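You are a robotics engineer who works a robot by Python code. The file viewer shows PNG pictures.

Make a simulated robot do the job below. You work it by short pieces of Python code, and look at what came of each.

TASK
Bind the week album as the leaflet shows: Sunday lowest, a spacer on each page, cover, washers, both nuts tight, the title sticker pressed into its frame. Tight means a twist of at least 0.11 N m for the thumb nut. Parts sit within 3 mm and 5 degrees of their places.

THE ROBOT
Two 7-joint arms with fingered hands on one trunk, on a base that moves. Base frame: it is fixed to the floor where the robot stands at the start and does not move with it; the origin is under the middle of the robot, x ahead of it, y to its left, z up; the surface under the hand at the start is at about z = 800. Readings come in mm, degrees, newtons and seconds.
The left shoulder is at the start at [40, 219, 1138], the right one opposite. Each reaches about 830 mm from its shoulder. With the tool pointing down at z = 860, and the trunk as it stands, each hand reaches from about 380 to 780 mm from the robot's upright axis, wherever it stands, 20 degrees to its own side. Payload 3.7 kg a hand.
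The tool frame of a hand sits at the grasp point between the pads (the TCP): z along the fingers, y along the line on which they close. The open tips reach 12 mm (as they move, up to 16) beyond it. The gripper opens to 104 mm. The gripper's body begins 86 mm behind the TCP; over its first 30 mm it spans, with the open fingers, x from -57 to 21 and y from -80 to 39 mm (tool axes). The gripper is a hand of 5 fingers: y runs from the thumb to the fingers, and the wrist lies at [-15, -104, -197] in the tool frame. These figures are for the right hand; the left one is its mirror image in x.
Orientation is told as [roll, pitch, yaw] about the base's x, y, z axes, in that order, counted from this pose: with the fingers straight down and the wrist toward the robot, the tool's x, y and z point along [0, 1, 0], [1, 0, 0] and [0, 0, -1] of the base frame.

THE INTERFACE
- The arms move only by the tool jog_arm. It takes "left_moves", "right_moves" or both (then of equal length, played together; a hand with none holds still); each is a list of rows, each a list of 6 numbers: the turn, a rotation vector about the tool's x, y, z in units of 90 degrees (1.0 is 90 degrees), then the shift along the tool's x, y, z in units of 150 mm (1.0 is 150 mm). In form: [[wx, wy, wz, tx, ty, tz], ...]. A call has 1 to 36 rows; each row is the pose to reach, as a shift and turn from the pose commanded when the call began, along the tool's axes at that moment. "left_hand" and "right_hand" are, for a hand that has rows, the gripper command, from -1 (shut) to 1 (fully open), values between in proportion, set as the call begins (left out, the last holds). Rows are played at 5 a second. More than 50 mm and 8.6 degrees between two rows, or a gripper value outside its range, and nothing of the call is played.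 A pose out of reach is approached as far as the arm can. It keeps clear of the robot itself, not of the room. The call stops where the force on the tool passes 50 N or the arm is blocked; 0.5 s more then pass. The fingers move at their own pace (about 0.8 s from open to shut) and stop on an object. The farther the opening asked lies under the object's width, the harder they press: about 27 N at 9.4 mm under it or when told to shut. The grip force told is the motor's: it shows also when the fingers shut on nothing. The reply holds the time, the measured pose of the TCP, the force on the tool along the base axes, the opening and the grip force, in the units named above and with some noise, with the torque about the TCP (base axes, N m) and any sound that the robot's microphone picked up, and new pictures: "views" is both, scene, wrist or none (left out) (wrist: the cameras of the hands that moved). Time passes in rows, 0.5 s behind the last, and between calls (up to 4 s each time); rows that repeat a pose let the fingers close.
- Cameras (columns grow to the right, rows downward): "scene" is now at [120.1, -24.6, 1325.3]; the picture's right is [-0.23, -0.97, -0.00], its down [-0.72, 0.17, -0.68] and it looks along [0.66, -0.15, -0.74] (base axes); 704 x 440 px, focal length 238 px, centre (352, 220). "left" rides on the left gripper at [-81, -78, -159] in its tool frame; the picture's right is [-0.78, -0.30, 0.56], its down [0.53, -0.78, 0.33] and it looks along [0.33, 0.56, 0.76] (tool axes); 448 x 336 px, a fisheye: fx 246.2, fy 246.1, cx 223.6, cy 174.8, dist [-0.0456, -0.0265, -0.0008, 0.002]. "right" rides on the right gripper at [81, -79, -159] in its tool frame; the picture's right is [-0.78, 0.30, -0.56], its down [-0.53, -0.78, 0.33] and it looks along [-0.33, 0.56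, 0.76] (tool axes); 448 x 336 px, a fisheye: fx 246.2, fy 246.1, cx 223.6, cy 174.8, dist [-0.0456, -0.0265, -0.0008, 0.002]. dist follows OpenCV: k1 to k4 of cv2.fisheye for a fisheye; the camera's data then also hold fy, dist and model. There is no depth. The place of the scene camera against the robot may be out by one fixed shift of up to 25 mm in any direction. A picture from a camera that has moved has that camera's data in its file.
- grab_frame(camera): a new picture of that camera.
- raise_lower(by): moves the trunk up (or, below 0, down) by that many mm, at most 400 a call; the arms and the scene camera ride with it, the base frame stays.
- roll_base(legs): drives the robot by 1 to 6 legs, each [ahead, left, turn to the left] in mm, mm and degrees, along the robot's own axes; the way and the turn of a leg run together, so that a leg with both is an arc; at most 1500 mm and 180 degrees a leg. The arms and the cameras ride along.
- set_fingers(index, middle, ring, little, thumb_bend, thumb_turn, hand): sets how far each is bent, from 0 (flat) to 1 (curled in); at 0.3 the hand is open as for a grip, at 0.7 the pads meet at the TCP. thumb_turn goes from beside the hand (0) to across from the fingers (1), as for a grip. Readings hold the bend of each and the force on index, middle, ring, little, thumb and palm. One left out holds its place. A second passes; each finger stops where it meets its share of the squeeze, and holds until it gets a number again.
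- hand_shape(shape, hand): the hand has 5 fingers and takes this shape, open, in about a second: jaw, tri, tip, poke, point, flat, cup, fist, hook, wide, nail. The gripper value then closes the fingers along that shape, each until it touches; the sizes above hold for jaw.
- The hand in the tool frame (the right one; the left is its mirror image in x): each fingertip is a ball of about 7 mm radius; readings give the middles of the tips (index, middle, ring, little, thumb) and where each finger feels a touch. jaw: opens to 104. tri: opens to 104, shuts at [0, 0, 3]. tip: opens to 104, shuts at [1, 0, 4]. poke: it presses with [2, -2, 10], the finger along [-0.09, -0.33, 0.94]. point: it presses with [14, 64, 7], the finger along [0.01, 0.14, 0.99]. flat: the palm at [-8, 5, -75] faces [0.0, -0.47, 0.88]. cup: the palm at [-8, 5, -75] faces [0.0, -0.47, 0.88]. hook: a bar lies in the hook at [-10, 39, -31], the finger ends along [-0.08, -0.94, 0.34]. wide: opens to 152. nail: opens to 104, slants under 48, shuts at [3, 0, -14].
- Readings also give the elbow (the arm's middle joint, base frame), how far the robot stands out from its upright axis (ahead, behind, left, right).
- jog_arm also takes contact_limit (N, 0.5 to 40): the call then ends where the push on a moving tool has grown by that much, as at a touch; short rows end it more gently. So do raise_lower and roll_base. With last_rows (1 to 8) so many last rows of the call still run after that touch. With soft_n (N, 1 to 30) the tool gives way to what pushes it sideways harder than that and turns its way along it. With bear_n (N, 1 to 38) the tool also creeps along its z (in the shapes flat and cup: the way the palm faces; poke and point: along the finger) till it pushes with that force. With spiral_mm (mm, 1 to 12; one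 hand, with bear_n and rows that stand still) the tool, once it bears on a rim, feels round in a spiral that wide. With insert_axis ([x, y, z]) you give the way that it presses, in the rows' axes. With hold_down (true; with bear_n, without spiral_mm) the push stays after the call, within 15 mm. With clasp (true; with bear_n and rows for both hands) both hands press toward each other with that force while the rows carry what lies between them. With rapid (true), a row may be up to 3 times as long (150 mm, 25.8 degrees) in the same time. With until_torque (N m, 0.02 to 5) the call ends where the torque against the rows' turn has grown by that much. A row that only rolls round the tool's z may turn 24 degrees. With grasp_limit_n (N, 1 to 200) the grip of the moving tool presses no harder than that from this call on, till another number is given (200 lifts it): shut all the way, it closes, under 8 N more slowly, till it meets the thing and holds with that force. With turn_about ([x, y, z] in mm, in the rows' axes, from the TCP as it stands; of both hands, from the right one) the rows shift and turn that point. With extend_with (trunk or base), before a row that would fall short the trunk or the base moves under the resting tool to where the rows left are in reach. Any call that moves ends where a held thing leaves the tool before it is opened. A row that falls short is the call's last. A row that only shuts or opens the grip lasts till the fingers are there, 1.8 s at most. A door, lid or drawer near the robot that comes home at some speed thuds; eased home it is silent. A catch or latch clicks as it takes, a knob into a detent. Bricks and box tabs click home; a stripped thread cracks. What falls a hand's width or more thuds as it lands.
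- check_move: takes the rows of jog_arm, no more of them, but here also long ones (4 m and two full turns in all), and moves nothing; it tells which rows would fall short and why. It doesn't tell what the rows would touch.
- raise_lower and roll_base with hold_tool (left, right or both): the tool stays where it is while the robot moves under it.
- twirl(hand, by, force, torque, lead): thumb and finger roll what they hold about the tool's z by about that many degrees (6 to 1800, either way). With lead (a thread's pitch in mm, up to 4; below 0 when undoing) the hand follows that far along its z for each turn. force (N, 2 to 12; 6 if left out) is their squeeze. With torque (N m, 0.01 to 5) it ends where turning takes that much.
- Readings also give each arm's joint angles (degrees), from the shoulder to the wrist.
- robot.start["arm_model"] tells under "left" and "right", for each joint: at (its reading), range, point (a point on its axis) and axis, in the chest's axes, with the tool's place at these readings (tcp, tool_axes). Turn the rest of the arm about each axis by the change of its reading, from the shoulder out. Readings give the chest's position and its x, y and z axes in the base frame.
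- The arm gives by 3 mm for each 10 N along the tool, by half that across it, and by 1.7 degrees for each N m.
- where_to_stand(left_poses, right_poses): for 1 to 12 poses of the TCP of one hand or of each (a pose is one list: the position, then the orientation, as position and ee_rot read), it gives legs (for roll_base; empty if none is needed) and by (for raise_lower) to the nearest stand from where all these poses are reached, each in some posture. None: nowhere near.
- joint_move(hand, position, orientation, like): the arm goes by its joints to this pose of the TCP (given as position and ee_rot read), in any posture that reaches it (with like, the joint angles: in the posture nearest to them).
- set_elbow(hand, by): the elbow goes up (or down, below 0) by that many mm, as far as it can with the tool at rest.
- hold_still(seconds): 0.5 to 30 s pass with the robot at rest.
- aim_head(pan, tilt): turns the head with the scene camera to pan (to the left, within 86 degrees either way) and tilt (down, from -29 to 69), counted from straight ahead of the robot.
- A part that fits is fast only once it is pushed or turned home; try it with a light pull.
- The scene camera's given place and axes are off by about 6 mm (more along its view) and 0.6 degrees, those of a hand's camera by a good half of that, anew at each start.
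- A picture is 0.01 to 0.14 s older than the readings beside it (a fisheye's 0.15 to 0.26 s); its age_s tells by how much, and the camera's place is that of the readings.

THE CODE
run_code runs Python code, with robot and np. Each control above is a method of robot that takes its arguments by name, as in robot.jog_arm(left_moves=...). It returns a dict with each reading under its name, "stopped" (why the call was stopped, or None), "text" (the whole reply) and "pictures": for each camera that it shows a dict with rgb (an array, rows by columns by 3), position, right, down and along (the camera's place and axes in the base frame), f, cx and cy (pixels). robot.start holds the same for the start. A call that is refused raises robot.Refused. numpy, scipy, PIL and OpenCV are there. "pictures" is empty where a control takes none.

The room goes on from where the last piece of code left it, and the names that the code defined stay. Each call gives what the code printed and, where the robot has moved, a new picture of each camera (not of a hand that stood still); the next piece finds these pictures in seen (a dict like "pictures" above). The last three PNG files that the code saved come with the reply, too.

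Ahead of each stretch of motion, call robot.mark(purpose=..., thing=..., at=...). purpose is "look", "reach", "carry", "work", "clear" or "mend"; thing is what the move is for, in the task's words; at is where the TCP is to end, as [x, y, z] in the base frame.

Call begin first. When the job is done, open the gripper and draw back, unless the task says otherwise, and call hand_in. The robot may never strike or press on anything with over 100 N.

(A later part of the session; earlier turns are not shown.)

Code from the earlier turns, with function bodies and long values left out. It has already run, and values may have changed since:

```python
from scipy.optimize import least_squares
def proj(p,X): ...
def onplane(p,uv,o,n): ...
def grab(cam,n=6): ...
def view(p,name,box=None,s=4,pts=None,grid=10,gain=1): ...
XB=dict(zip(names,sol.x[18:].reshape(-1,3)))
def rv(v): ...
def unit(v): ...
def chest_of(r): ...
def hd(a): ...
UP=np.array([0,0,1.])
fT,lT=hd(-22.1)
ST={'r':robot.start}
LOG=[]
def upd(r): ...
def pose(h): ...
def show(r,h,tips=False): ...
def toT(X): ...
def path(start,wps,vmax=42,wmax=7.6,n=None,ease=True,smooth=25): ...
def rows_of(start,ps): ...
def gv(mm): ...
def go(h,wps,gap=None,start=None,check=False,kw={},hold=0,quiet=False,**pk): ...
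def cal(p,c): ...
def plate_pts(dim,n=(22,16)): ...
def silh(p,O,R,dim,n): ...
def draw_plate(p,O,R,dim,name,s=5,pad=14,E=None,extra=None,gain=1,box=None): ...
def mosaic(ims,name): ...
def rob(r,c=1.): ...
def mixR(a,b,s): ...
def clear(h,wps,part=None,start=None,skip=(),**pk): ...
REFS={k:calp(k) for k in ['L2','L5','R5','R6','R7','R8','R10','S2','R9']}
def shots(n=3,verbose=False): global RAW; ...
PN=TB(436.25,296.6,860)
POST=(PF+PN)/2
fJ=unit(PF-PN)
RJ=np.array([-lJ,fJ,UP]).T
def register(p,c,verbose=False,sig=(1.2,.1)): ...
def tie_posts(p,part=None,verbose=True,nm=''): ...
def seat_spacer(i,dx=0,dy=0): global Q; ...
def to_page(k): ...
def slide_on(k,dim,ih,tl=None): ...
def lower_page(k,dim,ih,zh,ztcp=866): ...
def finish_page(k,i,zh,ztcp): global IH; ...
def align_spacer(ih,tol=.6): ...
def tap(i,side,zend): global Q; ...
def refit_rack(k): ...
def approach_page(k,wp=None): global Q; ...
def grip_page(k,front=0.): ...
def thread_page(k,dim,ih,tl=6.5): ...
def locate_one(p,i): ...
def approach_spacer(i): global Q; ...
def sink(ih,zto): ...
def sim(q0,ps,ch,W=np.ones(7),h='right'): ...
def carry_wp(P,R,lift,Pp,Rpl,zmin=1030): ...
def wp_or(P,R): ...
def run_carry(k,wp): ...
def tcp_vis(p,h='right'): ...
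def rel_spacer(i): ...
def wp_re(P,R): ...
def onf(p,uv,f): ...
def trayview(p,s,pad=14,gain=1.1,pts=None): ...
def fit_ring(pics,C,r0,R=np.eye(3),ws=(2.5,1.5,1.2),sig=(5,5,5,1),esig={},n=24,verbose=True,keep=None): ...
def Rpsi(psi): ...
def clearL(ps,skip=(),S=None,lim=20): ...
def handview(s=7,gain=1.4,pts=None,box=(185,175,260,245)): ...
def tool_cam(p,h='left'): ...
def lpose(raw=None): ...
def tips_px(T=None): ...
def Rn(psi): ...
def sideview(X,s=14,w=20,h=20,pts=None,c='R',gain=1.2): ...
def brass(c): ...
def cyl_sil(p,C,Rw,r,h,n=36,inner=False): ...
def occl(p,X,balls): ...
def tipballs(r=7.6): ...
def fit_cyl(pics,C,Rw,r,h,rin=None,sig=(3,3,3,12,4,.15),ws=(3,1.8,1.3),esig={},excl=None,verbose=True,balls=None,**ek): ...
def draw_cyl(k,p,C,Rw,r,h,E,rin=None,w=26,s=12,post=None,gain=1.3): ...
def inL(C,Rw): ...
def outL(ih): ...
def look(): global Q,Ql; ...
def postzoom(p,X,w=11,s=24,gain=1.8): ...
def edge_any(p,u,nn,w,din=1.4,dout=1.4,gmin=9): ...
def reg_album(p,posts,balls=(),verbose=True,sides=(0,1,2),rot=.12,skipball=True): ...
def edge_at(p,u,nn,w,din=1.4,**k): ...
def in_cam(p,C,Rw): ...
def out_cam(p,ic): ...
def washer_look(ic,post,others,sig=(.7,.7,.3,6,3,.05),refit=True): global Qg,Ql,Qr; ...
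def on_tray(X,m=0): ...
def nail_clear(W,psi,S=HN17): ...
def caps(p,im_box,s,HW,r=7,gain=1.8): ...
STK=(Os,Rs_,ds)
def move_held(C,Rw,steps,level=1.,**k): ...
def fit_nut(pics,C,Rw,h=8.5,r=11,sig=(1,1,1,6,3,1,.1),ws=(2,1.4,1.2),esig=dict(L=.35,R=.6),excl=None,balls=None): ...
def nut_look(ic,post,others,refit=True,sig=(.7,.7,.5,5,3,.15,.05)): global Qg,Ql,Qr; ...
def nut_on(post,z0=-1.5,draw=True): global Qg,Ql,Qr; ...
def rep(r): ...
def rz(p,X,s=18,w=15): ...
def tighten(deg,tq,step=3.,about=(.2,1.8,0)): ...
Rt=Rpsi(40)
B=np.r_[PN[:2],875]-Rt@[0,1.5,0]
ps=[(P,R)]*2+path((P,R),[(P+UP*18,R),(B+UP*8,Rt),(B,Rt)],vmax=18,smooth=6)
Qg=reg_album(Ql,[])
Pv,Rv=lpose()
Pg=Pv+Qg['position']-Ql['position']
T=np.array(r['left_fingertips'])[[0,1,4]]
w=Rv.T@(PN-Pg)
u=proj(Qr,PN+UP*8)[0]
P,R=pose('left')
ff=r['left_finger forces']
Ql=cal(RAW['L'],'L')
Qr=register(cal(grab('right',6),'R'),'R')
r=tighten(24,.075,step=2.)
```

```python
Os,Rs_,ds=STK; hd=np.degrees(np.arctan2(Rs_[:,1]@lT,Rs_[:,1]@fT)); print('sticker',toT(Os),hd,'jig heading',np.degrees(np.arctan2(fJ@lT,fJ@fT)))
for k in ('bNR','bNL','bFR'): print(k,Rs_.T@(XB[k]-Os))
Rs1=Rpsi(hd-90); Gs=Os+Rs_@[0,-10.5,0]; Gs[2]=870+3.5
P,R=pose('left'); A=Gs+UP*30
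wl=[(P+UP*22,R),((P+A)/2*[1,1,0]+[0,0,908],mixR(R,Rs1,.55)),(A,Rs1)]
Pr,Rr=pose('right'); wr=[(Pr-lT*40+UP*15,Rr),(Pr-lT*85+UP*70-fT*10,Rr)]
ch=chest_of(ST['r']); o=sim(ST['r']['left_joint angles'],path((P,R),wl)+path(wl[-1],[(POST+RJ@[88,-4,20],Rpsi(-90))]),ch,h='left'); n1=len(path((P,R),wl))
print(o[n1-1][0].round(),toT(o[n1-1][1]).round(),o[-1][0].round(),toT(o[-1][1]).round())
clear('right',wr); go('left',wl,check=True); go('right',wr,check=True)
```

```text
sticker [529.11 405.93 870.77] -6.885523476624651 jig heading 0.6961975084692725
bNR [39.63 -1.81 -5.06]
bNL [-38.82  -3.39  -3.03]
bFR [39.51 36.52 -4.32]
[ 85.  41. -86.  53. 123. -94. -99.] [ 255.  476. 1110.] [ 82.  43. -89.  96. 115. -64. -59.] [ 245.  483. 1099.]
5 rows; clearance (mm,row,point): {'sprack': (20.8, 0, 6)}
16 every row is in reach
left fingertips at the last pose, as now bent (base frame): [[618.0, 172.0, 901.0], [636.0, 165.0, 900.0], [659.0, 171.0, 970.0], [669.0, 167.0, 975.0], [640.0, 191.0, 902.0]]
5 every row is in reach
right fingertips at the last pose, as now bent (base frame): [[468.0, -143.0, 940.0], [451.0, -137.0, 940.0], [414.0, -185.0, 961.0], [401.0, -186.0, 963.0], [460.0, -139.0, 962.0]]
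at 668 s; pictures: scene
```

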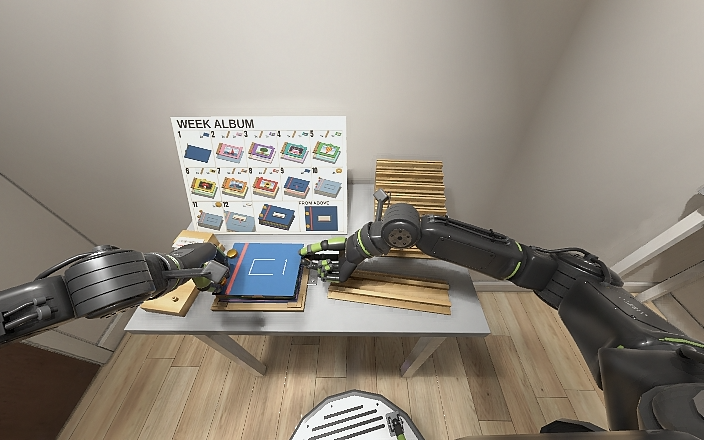

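```python
P,R=pose('left'); robot.mark(purpose='reach',thing='title sticker',at=[float(x) for x in Gs])
ps=[(P,R)]*2+path((P,R),wl,vmax=24,smooth=10)
r=upd(robot.jog_arm(left_moves=rows_of((P,R),ps),left_hand=gv(40))); show(r,'left')
r=upd(robot.hand_shape(shape='tip',hand='left'))
P,R=pose('left'); r=go('left',[(Gs+UP*16,Rs1)],gap=72,n=4,ease=False); print(r['left_fingertips'],r['left_bend'])
Q=shots(6,verbose=True); Ql=cal(RAW['L'],'L'); Pv,Rv=lpose(); T=np.array(r['left_fingertips'])[[0,4]]@Rv.T+Pv
u=proj(Q['R'],Os)[0]
mosaic([view(Ql,None,(160,130,300,300),5,grid=20,gain=1.0,pts=proj(Ql,np.r_[T,[Os+Rs_@[a,b,0] for a in ds[:2] for b in ds[2:4]]])),view(Q['R'],None,(u[0]-30,u[1]-25,u[0]+35,u[1]+45),12,grid=10,gain=1.3,pts=proj(Q['R'],T))],'a.png')
```

```text
stopped None | t 673.5 | left [634.3, 179.8, 904.1] [0.0, -0.1, -119.0] F [0.9, 0.5, 0.8] M [-0.07, -0.05, -0.01] gap 39.4 grip 0.1 ff [0.0, 0.0, 0.0, 0.1, 0.1, 0.0]
   q [85.3, 41.7, -86.2, 53.5, 123.5, -94.1, -98.2] elbow [414.2, 346.7, 1114.1] chest [70.9, -24.2, 1130.1]
stopped None | t 675.8 | left [633.3, 182.0, 888.4] [-0.2, -0.1, -119.4] F [0.6, -0.1, 0.6] M [0.02, -0.01, 0.0] gap 75.0 grip 0.1 ff [0.0, 0.1, 0.0, 0.1, 0.0, 0.0]
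   q [83.8, 41.2, -86.0, 52.4, 122.8, -93.7, -99.8] elbow [413.8, 345.0, 1106.1] chest [70.8, -24.1, 1130.1]
[[0.3, 42.0, 4.8], [9.1, -3.6, -47.7], [25.0, -6.2, -55.6], [35.5, -7.9, -61.7], [-0.4, -43.9, 3.4]] [0.42, 0.93, 0.95, 0.96, 0.41, 1.0]
reg R 23 [('JC0', [0.4, 0.3]), ('JC3', [0.4, 0.8])] [-0.37  0.09 -0.73  0.09  0.09  0.07] 0.05
reg L 11 [] [-0.5   1.88 -0.71 -0.07 -0.05 -0.04] 0.05
reg S 91 [] [ 0.1   0.05  0.05 -0.   -0.02 -0.  ] 0.02
at 676 s; pictures: scene, left, a.png
```

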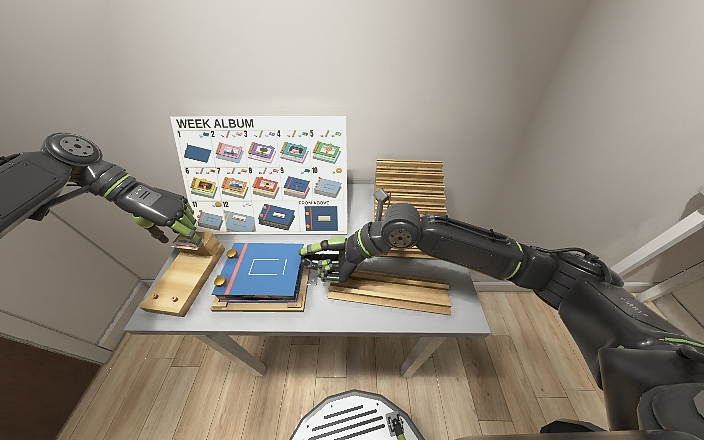

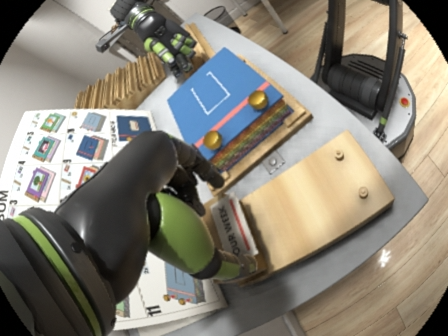

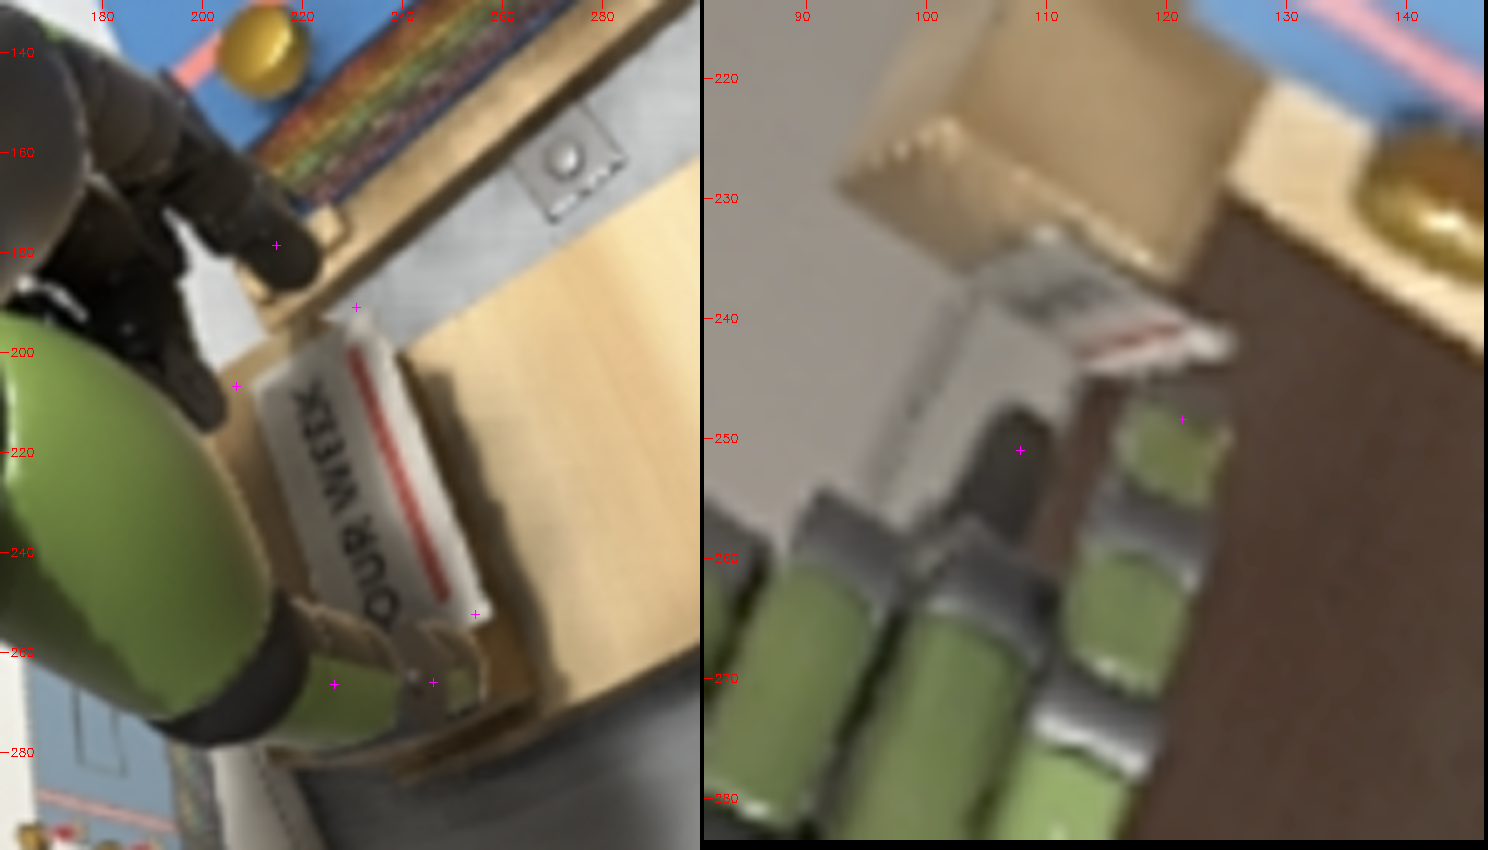

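```python
def fit_rect(pics,O,R,dim,sig=(2,2,1.5,.1,.1,2),dsig=(0,0),ws=(3,1.8,1.2),n=(16,9),esig={},excl=None,balls={},gmin=9,verbose=True):
    O0,R0_,v=np.array(O,float),R,np.zeros(8); sg=np.r_[sig,dsig]
    get=lambda v:(O0+R0_@(v[:3]*sg[:3]),R0_@rv(v[3:6]*sg[3:6]),np.array(dim,float)+np.r_[-v[6]*sg[6],v[6]*sg[6],-v[7]*sg[7],v[7]*sg[7],0])
    for w in ws:
        O,R,dm=get(v); E={}
        for k,p in pics.items():
            u,nn,back,I=silh(p,O,R,dm,n); A=plate_pts(dm,n)[0]; E[k]=[]
            for i in range(len(u)):
                if not(3<u[i,0]<p['rgb'].shape[1]-4 and 3<u[i,1]<p['rgb'].shape[0]-4): continue
                if occl(p,O+R@A[i],balls.get(k,[])) or (excl and excl(k,u[i],I[i])): continue
                e=edge_any(p,u[i],nn[i],w,gmin=gmin)
                if e is not None: E[k].append((i,e,nn[i],back[i]))
        def er(v):
            O,R,dm=get(v); A=plate_pts(dm,n)[0]
            return {k:((proj(pics[k],(A[[x[0] for x in e]]-np.outer([x[3] for x in e],[0,0,dm[4]]))@R.T+O)-np.array([x[1] for x in e]))*np.array([x[2] for x in e])).sum(1) for k,e in E.items() if e}
        v=least_squares(lambda v:np.concatenate([rob(x/esig.get(k,.45),1.3) for k,x in er(v).items()]+[v]),v).x
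    O,R,dm=get(v)
    if verbose: print({k:(len(x),round(float(np.median(np.abs(x))),2)) for k,x in er(v).items()},dm)
    return O,R,dm,E
def fingerballs(r=8.5):
    Pv,Rv=lpose(); T=np.array(ST['r']['left_fingertips']); out=[]
    for i,q in ((0,[-8,44,-38]),(4,[-5,-44,-60])): out+=[(Pv+Rv@(T[i]+(np.array(q)-T[i])*t),r+t*(6 if i==4 else 1)) for t in np.linspace(0,1,10)]
    out+=[(Pv+Rv@np.array(c),rr) for c,rr in (([-5,-45,-85],23),([-5,-45,-105],25),([12,4,-24],9),([13,22,-28],9),([14,40,-33],10),([28,2,-31],9),([30,37,-39],10))]
    return out
SD=np.array([-32,32,-15,15,.6]); fb=fingerballs()
O,R_,dm,E=fit_rect(Q,Os,Rs_,SD,dsig=(.5,.5),esig=dict(S=.8),balls=dict(L=fb,R=fb,S=fb)); print(toT(O),np.degrees(np.arctan2(R_[:,1]@lT,R_[:,1]@fT)))
Pg=Pv+Q['L']['position']-Ql['position']; print('true TCP',toT(Pg),'sticker centre in tool',Rv.T@(O-Pg),'axes',Rv.T@R_[:,0],Rv.T@R_[:,2])
mosaic([draw_plate(Q['L'],O,R_,dm,None,s=7,E=E['L'],gain=1.2),draw_plate(Q['R'],O,R_,dm,None,s=10,E=E['R'],gain=1.2),draw_plate(Q['S'],O,R_,dm,None,s=8,E=E['S'],pad=8)],'a.png'); STK2=(O,R_,dm)
```

```text
{'R': (42, 0.23), 'L': (32, 0.17), 'S': (31, 0.33)} [-32.52  32.52 -14.97  14.97   0.6 ]
[527.97 404.89 870.29] -7.501644684063721
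true TCP [519.69 407.67 889.96] sticker centre in tool [ 8.63  1.62 19.65] axes [-0.  1.  0.] [-0.01  0.   -1.  ]
at 676 s; pictures: a.png
```

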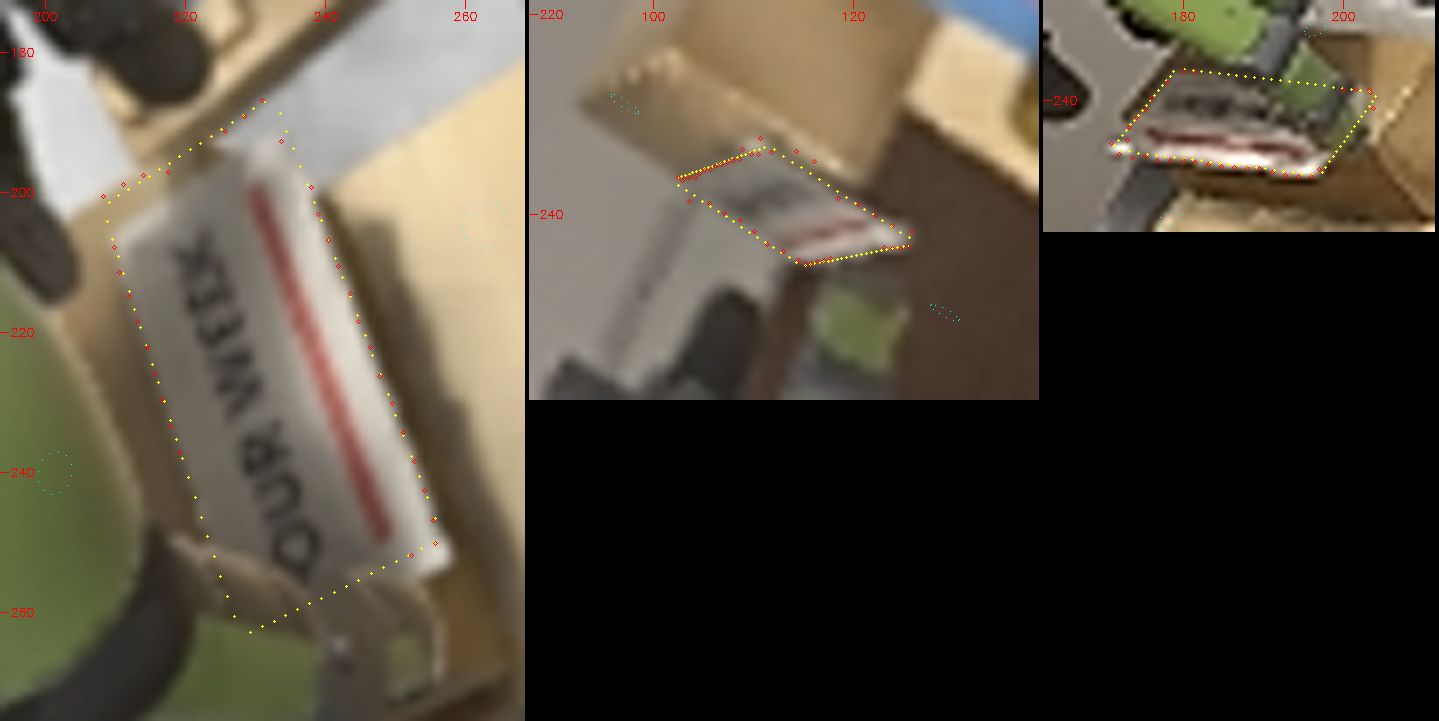

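```python
def toolpt(uv,z,p=None):
    p=p or Ql; Pv,Rv=lpose(); return Rv.T@(np.reshape(onplane(p,uv,Pv+Rv[:,2]*z,Rv[:,2]),-1)-Pv)
for z in (19,20):
    c={k:toolpt(u,z) for k,u in dict(FR=(210.1,207.6),NR=(231.3,192.6),NL=(258.1,252.9),blkR=(218.5,193),idx=(216,179.3),th=(248,264.5)).items()}; print(z,c,np.linalg.norm(c['NR']-c['NL']).round(1),np.linalg.norm(c['NR']-c['FR']).round(1))
print('tips by camera',toolpt((216,179.3),4.8),toolpt((248,264.5),3.4))
print('TCP z: reading',pose('left')[0][2],'cam',Pv[2],'registered',Pg[2])
Qg=reg_album(Ql,[],sides=(0,1,2)); print('album-registered TCP',toT(Pv+Qg['position']-Ql['position']))
O,R_,dm,E=fit_rect(dict(R=Q['R'],S=REFS['S2']),Os,Rs_,SD,dsig=(.3,.3),esig=dict(S=.6)); print(toT(O))
```

```text
19 {'FR': array([22.65, 27.33, 19.  ]), 'NR': array([-3.85, 28.56, 19.  ]), 'NL': array([ -6.92, -34.46,  19.  ]), 'blkR': array([ 8.83, 36.06, 19.  ]), 'idx': array([ 6.43, 51.22, 19.  ]), 'th': array([  5.3 , -39.68,  19.  ])} 63.1 26.5
20 {'FR': array([23.23, 27.94, 20.  ]), 'NR': array([-3.41, 29.18, 20.  ]), 'NL': array([ -6.5 , -34.19,  20.  ]), 'blkR': array([ 9.33, 36.71, 20.  ]), 'idx': array([ 6.93, 51.96, 20.  ]), 'th': array([  5.79, -39.44,  20.  ])} 63.4 26.7
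tips by camera [-0.56 40.71  4.8 ] [ -2.28 -43.45   3.4 ]
TCP z: reading 888.4 cam 889.781317777574 registered 889.964003681876
reg: cam shift [-0.82  2.36  0.49] rot [-0.14 -0.08 -0.12] cover [ 0.03 -0.09 -0.22] 52 0.42 0 []
album-registered TCP [520.67 406.96 890.27]
{'R': (49, 0.21), 'S': (48, 0.16)} [-31.88  31.88 -14.93  14.93   0.6 ]
[527.68 405.91 869.76]
at 676 s; pictures: none, as the robot has not moved
```

```python
P,R=pose('left'); d=Rv@np.array([-.4,-1.6,16.0])
r=go('left',[(P+Rv@np.array([-.4,-1.6,6]),R),(P+d,R)],vmax=4,smooth=1,kw=dict(contact_limit=2)); print(r.get('left_touch'),r['left_fingertips'])
Q=shots(6); Ql=cal(RAW['L'],'L'); Pv,Rv=lpose(); T=np.array(r['left_fingertips'])[[0,4]]@Rv.T+Pv; print(toT(Pv),toT(Pv+Q['L']['position']-Ql['position']))
u=proj(Q['R'],Os)[0]
mosaic([view(Ql,None,(175,150,285,285),6,grid=10,gain=1.2,pts=proj(Ql,T)),view(Q['R'],None,(u[0]-22,u[1]-18,u[0]+26,u[1]+28),17,grid=10,gain=1.3,pts=proj(Q['R'],T))],'a.png')
```

```text
stopped None | t 677.3 | left [634.1, 185.5, 872.2] [-0.2, -0.1, -119.4] F [-0.5, -0.2, 0.1] M [0.05, 0.03, 0.0] gap 75.6 grip 0.0 ff [0.0, 0.1, 0.0, 0.0, 0.0, 0.0]
   q [81.9, 41.0, -85.8, 51.4, 122.3, -92.8, -101.4] elbow [412.5, 341.3, 1097.0] chest [70.8, -24.1, 1130.1]
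None [[0.9, 42.6, 4.9], [9.1, -3.6, -47.7], [25.0, -6.2, -55.6], [35.5, -7.9, -61.7], [-0.4, -43.9, 3.4]]
[516.25 408.98 872.67] [517.77 408.81 873.34]
at 677 s; pictures: scene, left, a.png
```

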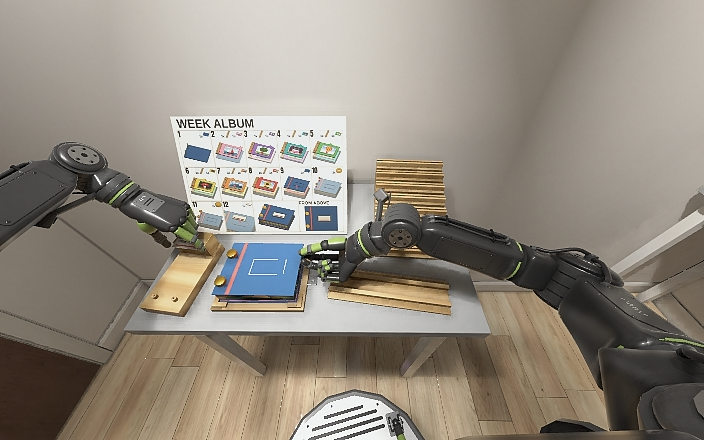

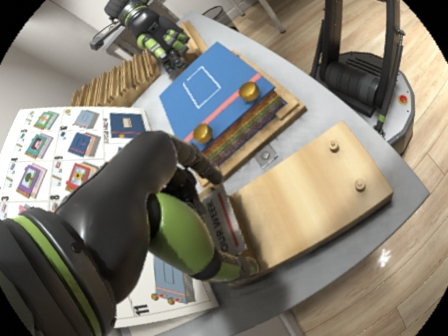

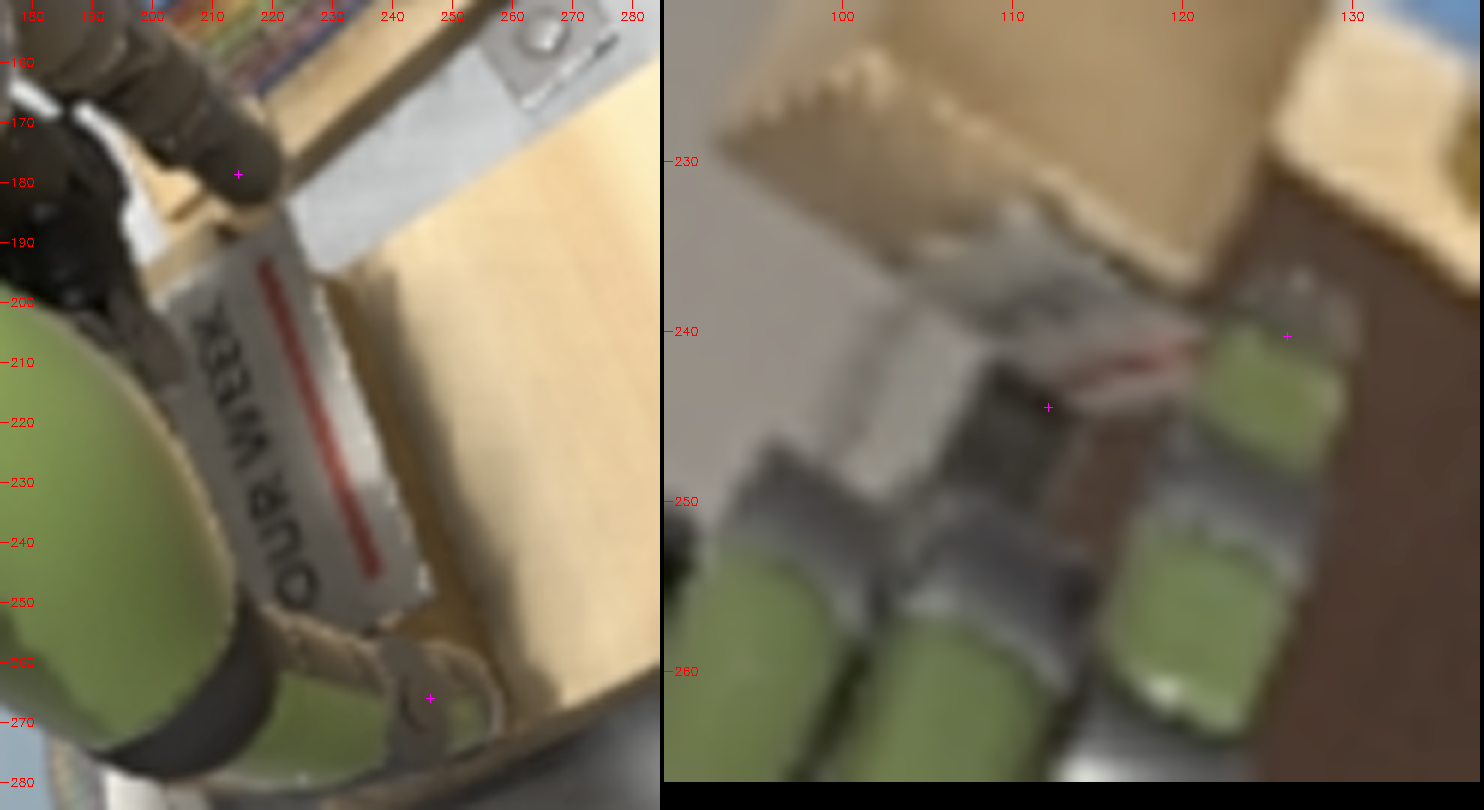

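```python
import inspect
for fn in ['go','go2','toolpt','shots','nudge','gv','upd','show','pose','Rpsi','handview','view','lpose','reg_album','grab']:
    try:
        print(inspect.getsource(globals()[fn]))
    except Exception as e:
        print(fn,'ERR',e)
```

```text
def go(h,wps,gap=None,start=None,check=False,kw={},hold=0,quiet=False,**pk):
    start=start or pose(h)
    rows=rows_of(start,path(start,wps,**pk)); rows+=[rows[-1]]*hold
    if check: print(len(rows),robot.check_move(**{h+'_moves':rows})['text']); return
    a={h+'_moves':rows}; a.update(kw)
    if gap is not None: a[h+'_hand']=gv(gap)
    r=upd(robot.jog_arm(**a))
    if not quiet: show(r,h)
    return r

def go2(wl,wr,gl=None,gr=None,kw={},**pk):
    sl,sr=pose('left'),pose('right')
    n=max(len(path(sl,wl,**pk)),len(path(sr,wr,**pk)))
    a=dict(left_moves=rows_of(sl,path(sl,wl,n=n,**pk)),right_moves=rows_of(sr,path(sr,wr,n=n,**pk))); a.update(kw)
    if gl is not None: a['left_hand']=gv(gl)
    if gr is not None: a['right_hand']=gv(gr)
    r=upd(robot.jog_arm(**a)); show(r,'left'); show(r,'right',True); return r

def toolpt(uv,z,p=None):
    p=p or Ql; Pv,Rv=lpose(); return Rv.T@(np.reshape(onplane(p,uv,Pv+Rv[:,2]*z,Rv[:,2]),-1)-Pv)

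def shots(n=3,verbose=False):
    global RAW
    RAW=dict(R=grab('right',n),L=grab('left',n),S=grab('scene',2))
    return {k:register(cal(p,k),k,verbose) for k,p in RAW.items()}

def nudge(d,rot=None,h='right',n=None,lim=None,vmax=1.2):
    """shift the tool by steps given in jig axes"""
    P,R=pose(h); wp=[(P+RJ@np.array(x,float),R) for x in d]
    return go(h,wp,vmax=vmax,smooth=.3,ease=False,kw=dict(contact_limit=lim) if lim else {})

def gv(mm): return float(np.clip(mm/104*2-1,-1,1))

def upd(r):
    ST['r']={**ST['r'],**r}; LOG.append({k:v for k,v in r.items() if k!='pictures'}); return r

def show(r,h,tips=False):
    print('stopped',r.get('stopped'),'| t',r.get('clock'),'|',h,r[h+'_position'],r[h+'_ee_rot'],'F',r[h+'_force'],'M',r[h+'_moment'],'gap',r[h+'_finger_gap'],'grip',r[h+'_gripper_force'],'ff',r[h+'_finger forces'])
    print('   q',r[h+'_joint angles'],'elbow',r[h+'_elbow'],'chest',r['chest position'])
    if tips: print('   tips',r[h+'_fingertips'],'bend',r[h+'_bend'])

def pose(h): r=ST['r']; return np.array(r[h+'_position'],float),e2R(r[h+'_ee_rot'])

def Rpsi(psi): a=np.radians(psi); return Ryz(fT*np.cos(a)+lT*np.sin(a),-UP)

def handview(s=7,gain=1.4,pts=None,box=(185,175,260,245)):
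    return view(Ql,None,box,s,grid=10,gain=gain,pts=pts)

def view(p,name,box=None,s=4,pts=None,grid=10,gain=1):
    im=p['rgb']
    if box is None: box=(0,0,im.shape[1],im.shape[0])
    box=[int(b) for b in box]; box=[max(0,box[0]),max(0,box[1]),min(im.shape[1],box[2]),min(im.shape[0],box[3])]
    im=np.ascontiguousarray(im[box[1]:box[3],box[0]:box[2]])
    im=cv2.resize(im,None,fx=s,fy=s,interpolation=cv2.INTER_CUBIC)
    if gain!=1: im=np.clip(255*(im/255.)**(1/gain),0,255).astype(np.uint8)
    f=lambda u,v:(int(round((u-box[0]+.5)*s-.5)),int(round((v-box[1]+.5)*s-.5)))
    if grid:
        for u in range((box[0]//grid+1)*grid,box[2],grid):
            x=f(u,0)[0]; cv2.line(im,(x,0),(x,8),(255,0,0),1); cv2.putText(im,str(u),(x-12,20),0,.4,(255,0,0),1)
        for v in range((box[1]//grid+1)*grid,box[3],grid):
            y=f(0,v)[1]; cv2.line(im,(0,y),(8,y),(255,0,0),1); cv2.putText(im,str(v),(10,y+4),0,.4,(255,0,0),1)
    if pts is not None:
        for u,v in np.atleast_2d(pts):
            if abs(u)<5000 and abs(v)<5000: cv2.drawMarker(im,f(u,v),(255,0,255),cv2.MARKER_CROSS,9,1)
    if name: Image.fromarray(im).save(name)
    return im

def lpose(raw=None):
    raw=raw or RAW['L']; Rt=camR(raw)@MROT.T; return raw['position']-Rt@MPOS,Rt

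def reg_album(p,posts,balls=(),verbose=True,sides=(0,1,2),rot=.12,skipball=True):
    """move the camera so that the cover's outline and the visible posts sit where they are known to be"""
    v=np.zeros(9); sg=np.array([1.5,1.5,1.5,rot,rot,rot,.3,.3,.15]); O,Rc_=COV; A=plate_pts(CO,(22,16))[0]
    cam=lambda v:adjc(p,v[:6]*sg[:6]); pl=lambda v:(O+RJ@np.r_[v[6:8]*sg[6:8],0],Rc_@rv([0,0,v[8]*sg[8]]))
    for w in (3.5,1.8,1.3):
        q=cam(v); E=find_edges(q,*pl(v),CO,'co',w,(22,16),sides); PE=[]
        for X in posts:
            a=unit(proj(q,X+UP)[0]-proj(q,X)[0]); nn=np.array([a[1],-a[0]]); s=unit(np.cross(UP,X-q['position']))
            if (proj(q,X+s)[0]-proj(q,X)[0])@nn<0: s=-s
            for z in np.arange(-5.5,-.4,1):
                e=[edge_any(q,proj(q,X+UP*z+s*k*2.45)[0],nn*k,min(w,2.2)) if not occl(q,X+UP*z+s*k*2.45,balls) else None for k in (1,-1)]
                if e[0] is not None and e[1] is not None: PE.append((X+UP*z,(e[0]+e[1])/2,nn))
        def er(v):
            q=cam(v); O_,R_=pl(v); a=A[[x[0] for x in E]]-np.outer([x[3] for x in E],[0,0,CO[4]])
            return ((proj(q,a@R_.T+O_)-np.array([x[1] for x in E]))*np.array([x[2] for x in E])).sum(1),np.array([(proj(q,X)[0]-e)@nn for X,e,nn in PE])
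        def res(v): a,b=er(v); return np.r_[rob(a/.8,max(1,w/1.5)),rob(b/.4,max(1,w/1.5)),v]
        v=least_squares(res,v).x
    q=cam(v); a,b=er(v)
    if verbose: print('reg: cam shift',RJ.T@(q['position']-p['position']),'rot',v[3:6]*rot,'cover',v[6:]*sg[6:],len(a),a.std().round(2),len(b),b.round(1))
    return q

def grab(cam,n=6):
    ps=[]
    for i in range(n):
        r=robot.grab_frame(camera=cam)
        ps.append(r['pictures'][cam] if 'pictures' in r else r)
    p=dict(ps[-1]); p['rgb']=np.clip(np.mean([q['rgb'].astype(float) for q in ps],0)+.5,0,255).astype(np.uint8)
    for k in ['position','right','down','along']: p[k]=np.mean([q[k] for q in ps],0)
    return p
at 677 s; pictures: none, as the robot has not moved
```

```python
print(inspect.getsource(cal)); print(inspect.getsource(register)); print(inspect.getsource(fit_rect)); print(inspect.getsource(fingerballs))
Q=shots(5); Ql=Q['L']
Pv,Rv=lpose(); print(Pv,toT(Pv))
view(Ql,'a.png',(150,120,330,290),5,gain=1.4)
view(Ql,'b.png',None,2,gain=1.3,grid=50)
view(Q['S'],'c.png',None,2,gain=1.1,grid=50)
print(ST['r']['left_fingertips'])
for k,uv in dict(NR=(221.5,184),NL=(247,249),FR=(200,200)).items(): print(k,toolpt(uv,3.4))
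```

```text
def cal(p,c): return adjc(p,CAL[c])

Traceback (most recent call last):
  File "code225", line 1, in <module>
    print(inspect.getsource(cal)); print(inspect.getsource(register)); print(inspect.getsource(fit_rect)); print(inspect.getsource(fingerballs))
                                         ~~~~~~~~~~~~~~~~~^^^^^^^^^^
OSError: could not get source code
at 677 s; pictures: none, as the robot has not moved
```

```python
Q=shots(5); Ql=Q['L']
Pv,Rv=lpose(); print(Pv,toT(Pv))
view(Ql,'a.png',(150,120,330,290),5,gain=1.4)
view(Ql,'b.png',None,2,gain=1.3,grid=50)
view(Q['S'],'c.png',None,2,gain=1.1,grid=50)
print(ST['r']['left_fingertips'])
for k,uv in dict(NR=(221.5,184),NL=(247,249),FR=(200,200)).items(): print(k,toolpt(uv,3.4))
```

```text
[632.19 184.71 872.67] [516.25 408.98 872.67]
[[0.9, 42.6, 4.9], [9.1, -3.6, -47.7], [25.0, -6.2, -55.6], [35.5, -7.9, -61.7], [-0.4, -43.9, 3.4]]
NR [-2.55 32.4   3.4 ]
NL [ -3.85 -31.63   3.4 ]
FR [23.81 31.03  3.4 ]
at 677 s; pictures: a.png, b.png, c.png
```

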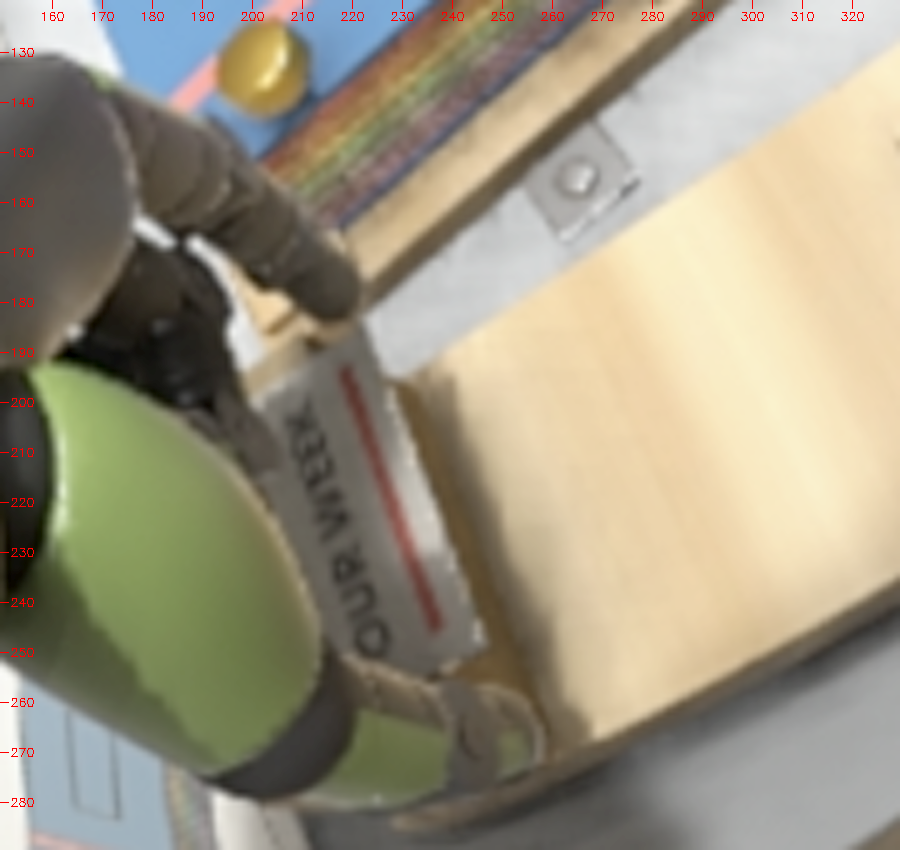

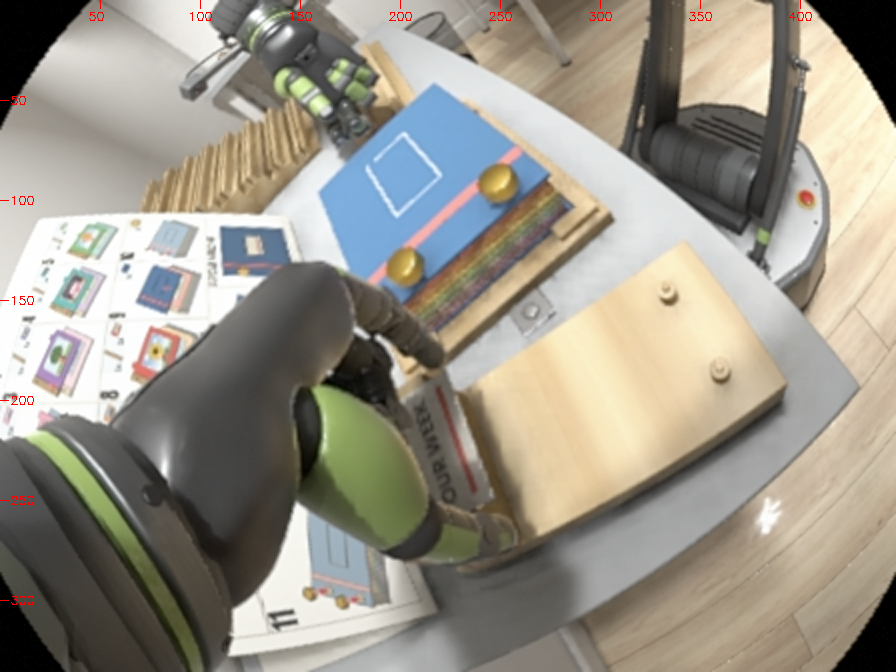

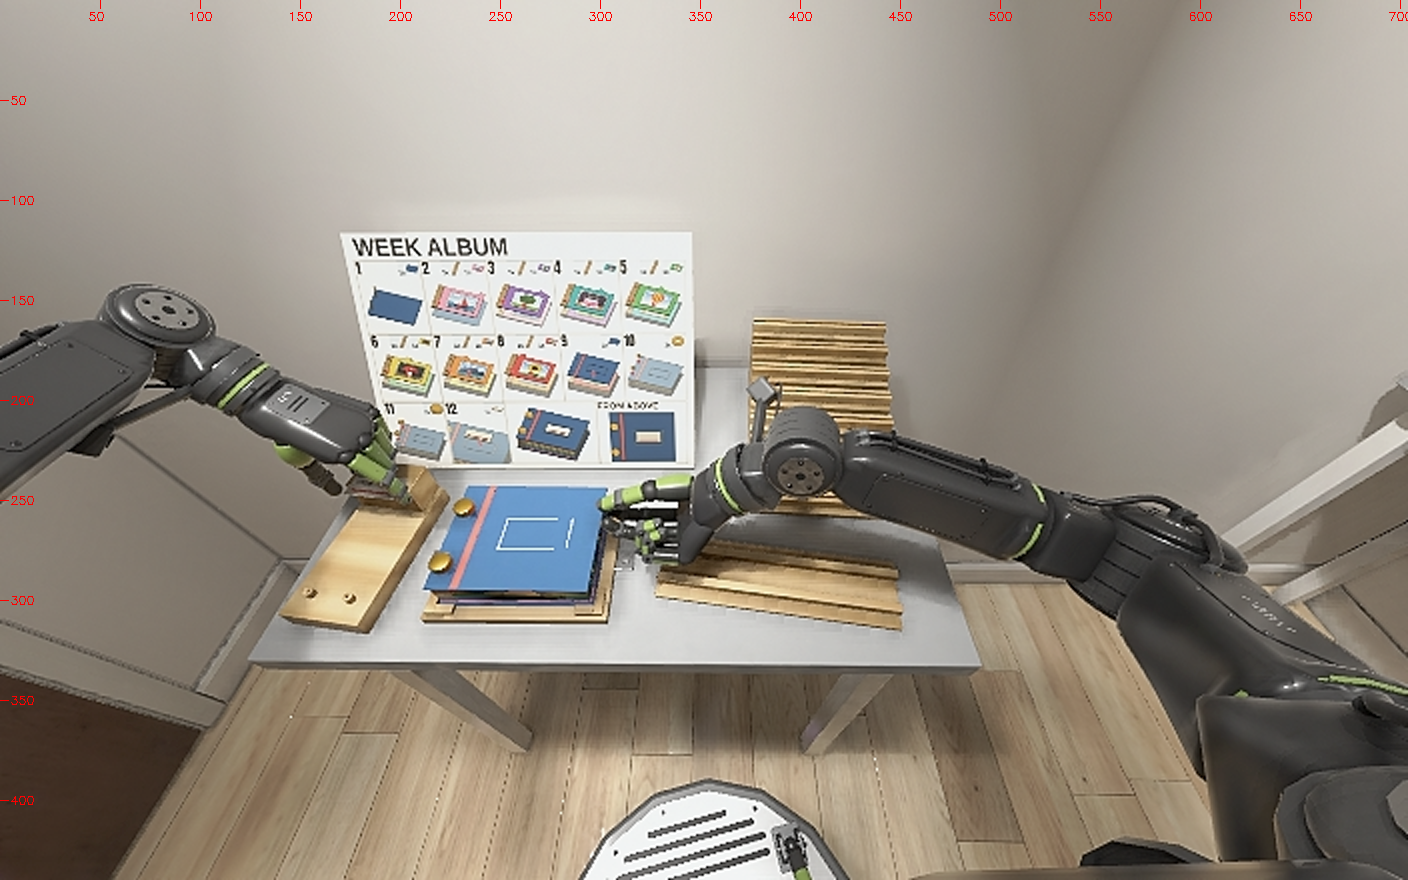

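```python
Pv,Rv=lpose()
T=np.array(ST['r']['left_fingertips'])
pts=[]
for i in (0,4):
    c=Pv+Rv@T[i]; d=unit(c-Ql['position']); a=unit(np.cross(d,UP)); b=np.cross(d,a)
    pts+= [proj(Ql,c+7*(a*np.cos(t)+b*np.sin(t)))[0] for t in np.linspace(0,2*np.pi,14)[:-1]]+[proj(Ql,c)[0]]
view(Ql,'a.png',(185,160,275,285),8,gain=1.4,pts=np.array(pts))
print(SD,STK2)
for r in LOG[-400:]:
    pass
L=[(r['left_finger_gap'],r['left_fingertips'][0],r['left_fingertips'][4]) for r in LOG[-12:] if 'left_fingertips' in r]
for x in L: print(x)
L=[(r['right_finger_gap'],r['right_fingertips'][0],r['right_fingertips'][4]) for r in LOG if 'right_fingertips' in r and 55<r['right_finger_gap']<80]
for x in L[:10]: print(x)
```

```text
[-32.   32.  -15.   15.    0.6] (array([641.51, 176.51, 870.29]), array([[-0.49,  0.87, -0.  ],
       [-0.87, -0.49,  0.  ],
       [ 0.  ,  0.  ,  1.  ]]), array([-32.52,  32.52, -14.97,  14.97,   0.6 ]))
(15.8, [-7.5, 14.0, 3.6], [-1.1, -13.7, 2.2])
(13.8, [-9.3, 13.7, 3.5], [-0.3, -14.0, 1.7])
(13.8, [-9.3, 13.7, 3.5], [-0.3, -14.0, 1.7])
(33.1, [-8.2, 24.1, 3.8], [0.3, -24.6, 3.3])
(33.1, [-8.2, 24.1, 3.8], [0.3, -24.6, 3.3])
(14.5, [-9.3, 13.5, 3.8], [-1.5, -13.6, 2.6])
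(14.0, [-10.1, 14.6, 3.5], [0.1, -13.7, 1.8])
(13.9, [-9.9, 14.3, 3.2], [-0.1, -13.4, 2.4])
(39.4, [-8.4, 28.0, 3.8], [0.2, -27.8, 3.7])
(90.6, [0.6, 57.3, 1.5], [-0.4, -59.4, 0.8])
(75.0, [0.3, 42.0, 4.8], [-0.4, -43.9, 3.4])
(75.6, [0.9, 42.6, 4.9], [-0.4, -43.9, 3.4])
at 677 s; pictures: a.png
```

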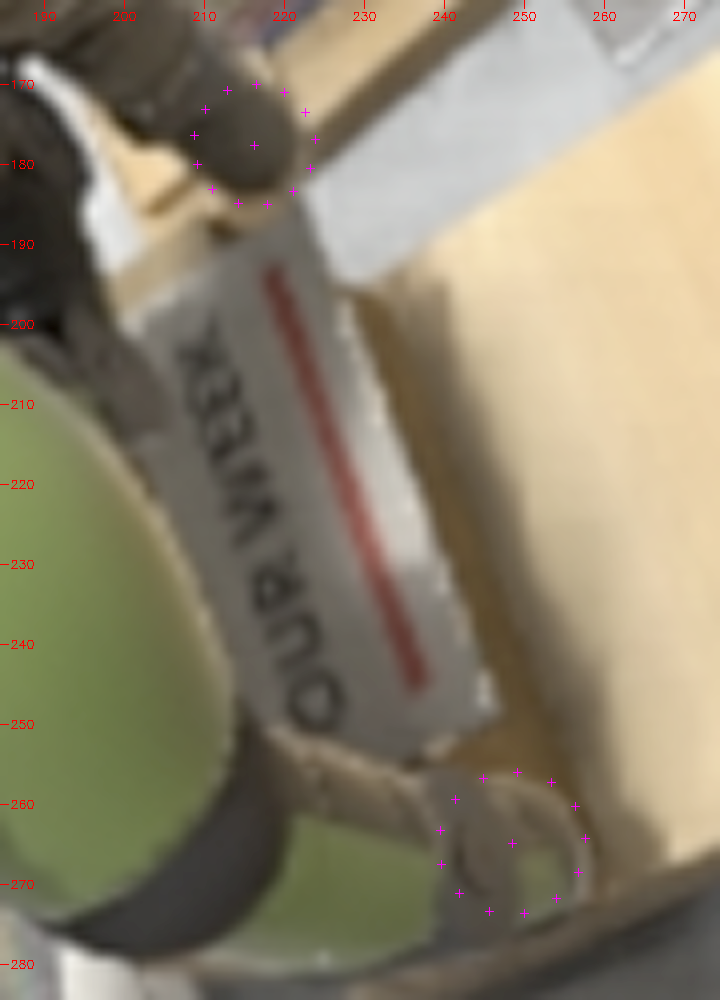

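```python
P,R=pose('left')
robot.mark(purpose='reach',thing='title sticker',at=[float(x) for x in P])
r=upd(robot.jog_arm(left_moves=[[0]*6]*6,left_hand=gv(50),grasp_limit_n=4)); show(r,'left',True)
print(r['text'][-900:])
Q=shots(4); Ql=Q['L']
view(Ql,'a.png',(185,160,275,285),8,gain=1.4)
```

```text
stopped None | t 679.1 | left [634.0, 185.5, 872.4] [-0.1, -0.1, -119.4] F [-0.1, 0.6, 0.3] M [-0.04, -0.01, -0.02] gap 63.8 grip 3.8 ff [2.9, 0.0, 0.0, 0.1, 2.2, 0.0]
   q [82.0, 41.0, -85.8, 51.5, 122.3, -92.7, -101.4] elbow [412.5, 341.3, 1097.0] chest [70.8, -24.1, 1130.1]
   tips [[-0.4, 36.8, 4.2], [8.8, -3.7, -55.7], [25.1, -6.4, -62.1], [35.9, -6.1, -67.6], [-0.5, -38.8, 2.9]] bend [0.47, 0.98, 1.0, 1.0, 0.44, 1.0]
osition: [500.2, -68.7, 881.8]
right_ee_rot: [8.6, 86.1, -103.0]
right_force: [-0.7, 0.3, 0.3]
right_mean force: [-0.2, -0.08, -0.1]
right_moment: [-0.01, 0.01, -0.02]
right_finger_gap: 9.6
right_gripper_force: 0.1
right_shape: tri
right_bend: [0.67, 0.68, 0.95, 0.96, 0.66, 1.0]
right_finger forces: [0.0, 0.1, 0.0, 0.0, 0.0, 0.0]
right_fingertips: [[9.4, 10.7, 4.1], [-8.0, 9.8, 3.3], [-25.4, -7.1, -55.3], [-37.1, -9.0, -61.9], [0.4, -11.6, 3.2]]
right_joint angles: [43.9, 40.5, -59.6, 115.3, 70.8, -53.1, 162.5]
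right_elbow: [229.6, -463.9, 956.8]
left joints allow a turn about the tool's z of: [70.0, -260.0]
trunk travel left (down, up): [-368.0, 103.0]
robot x, y, heading: [63.7, -26.7, -8.3]
stands out: [630.0, 363.0, 477.0, 486.0]
chest position: [70.8, -24.1, 1130.1]
chest axes: [[0.9899, -0.142, -0.0023], [0.142, 0.9899, -0.0005], [0.0023, 0.0002, 1.0]]
head pan, tilt: [-13.1, 47.2]
at 679 s; pictures: scene, left, a.png
```

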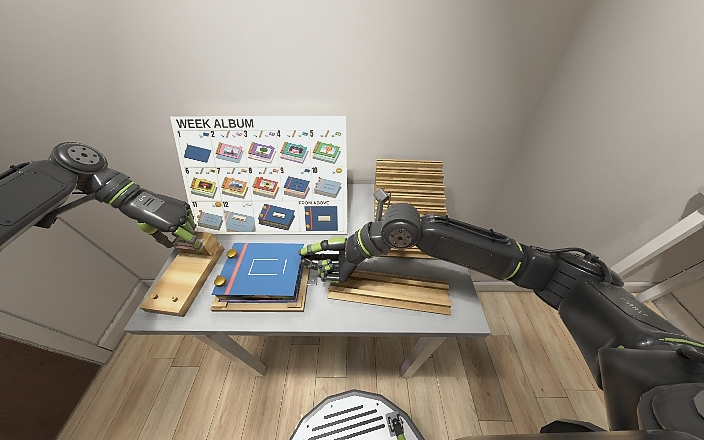

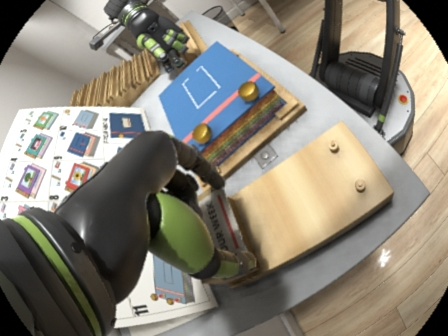

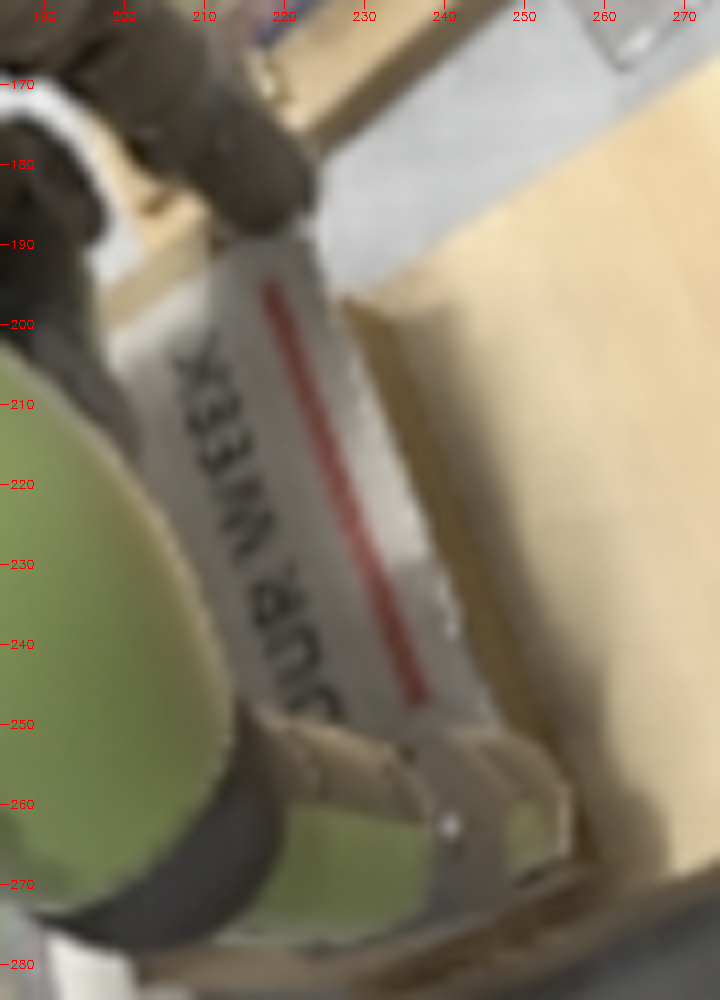

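```python
P,R=pose('left')
robot.mark(purpose='carry',thing='title sticker',at=[float(x) for x in P+UP*28])
r=go('left',[(P+UP*8,R),(P+UP*28-fT*3,R)],vmax=7,smooth=2); print(r['left_fingertips'],r['text'][:200])
Q=shots(5); Ql=Q['L']
view(Ql,'a.png',(185,160,275,285),8,gain=1.4)
view(Q['S'],'b.png',(140,190,240,280),9,gain=1.2)
view(Q['R'],'c.png',None,2,gain=1.2,grid=50)
```

```text
stopped None | t 680.6 | left [632.2, 185.6, 901.1] [-0.1, 0.0, -119.4] F [0.5, 0.1, -0.9] M [0.01, -0.03, -0.01] gap 63.8 grip 4.2 ff [2.7, 0.0, 0.0, 0.0, 2.6, 0.1]
   q [84.2, 42.2, -84.6, 53.7, 122.2, -94.9, -98.7] elbow [415.6, 347.6, 1106.7] chest [70.8, -24.0, 1130.1]
[[-0.9, 36.1, 3.9], [8.8, -3.7, -55.7], [25.1, -6.4, -62.1], [35.9, -6.1, -67.6], [-0.5, -38.8, 2.9]] clock: 680.6
left_position: [632.2, 185.6, 901.1]
left_ee_rot: [-0.1, 0.0, -119.4]
left_force: [0.5, 0.1, -0.9]
left_moment: [0.01, -0.03, -0.01]
left_finger_gap: 63.8
left_gripper_force: 4.2
left_sha
at 681 s; pictures: scene, left, a.png, b.png, c.png
```

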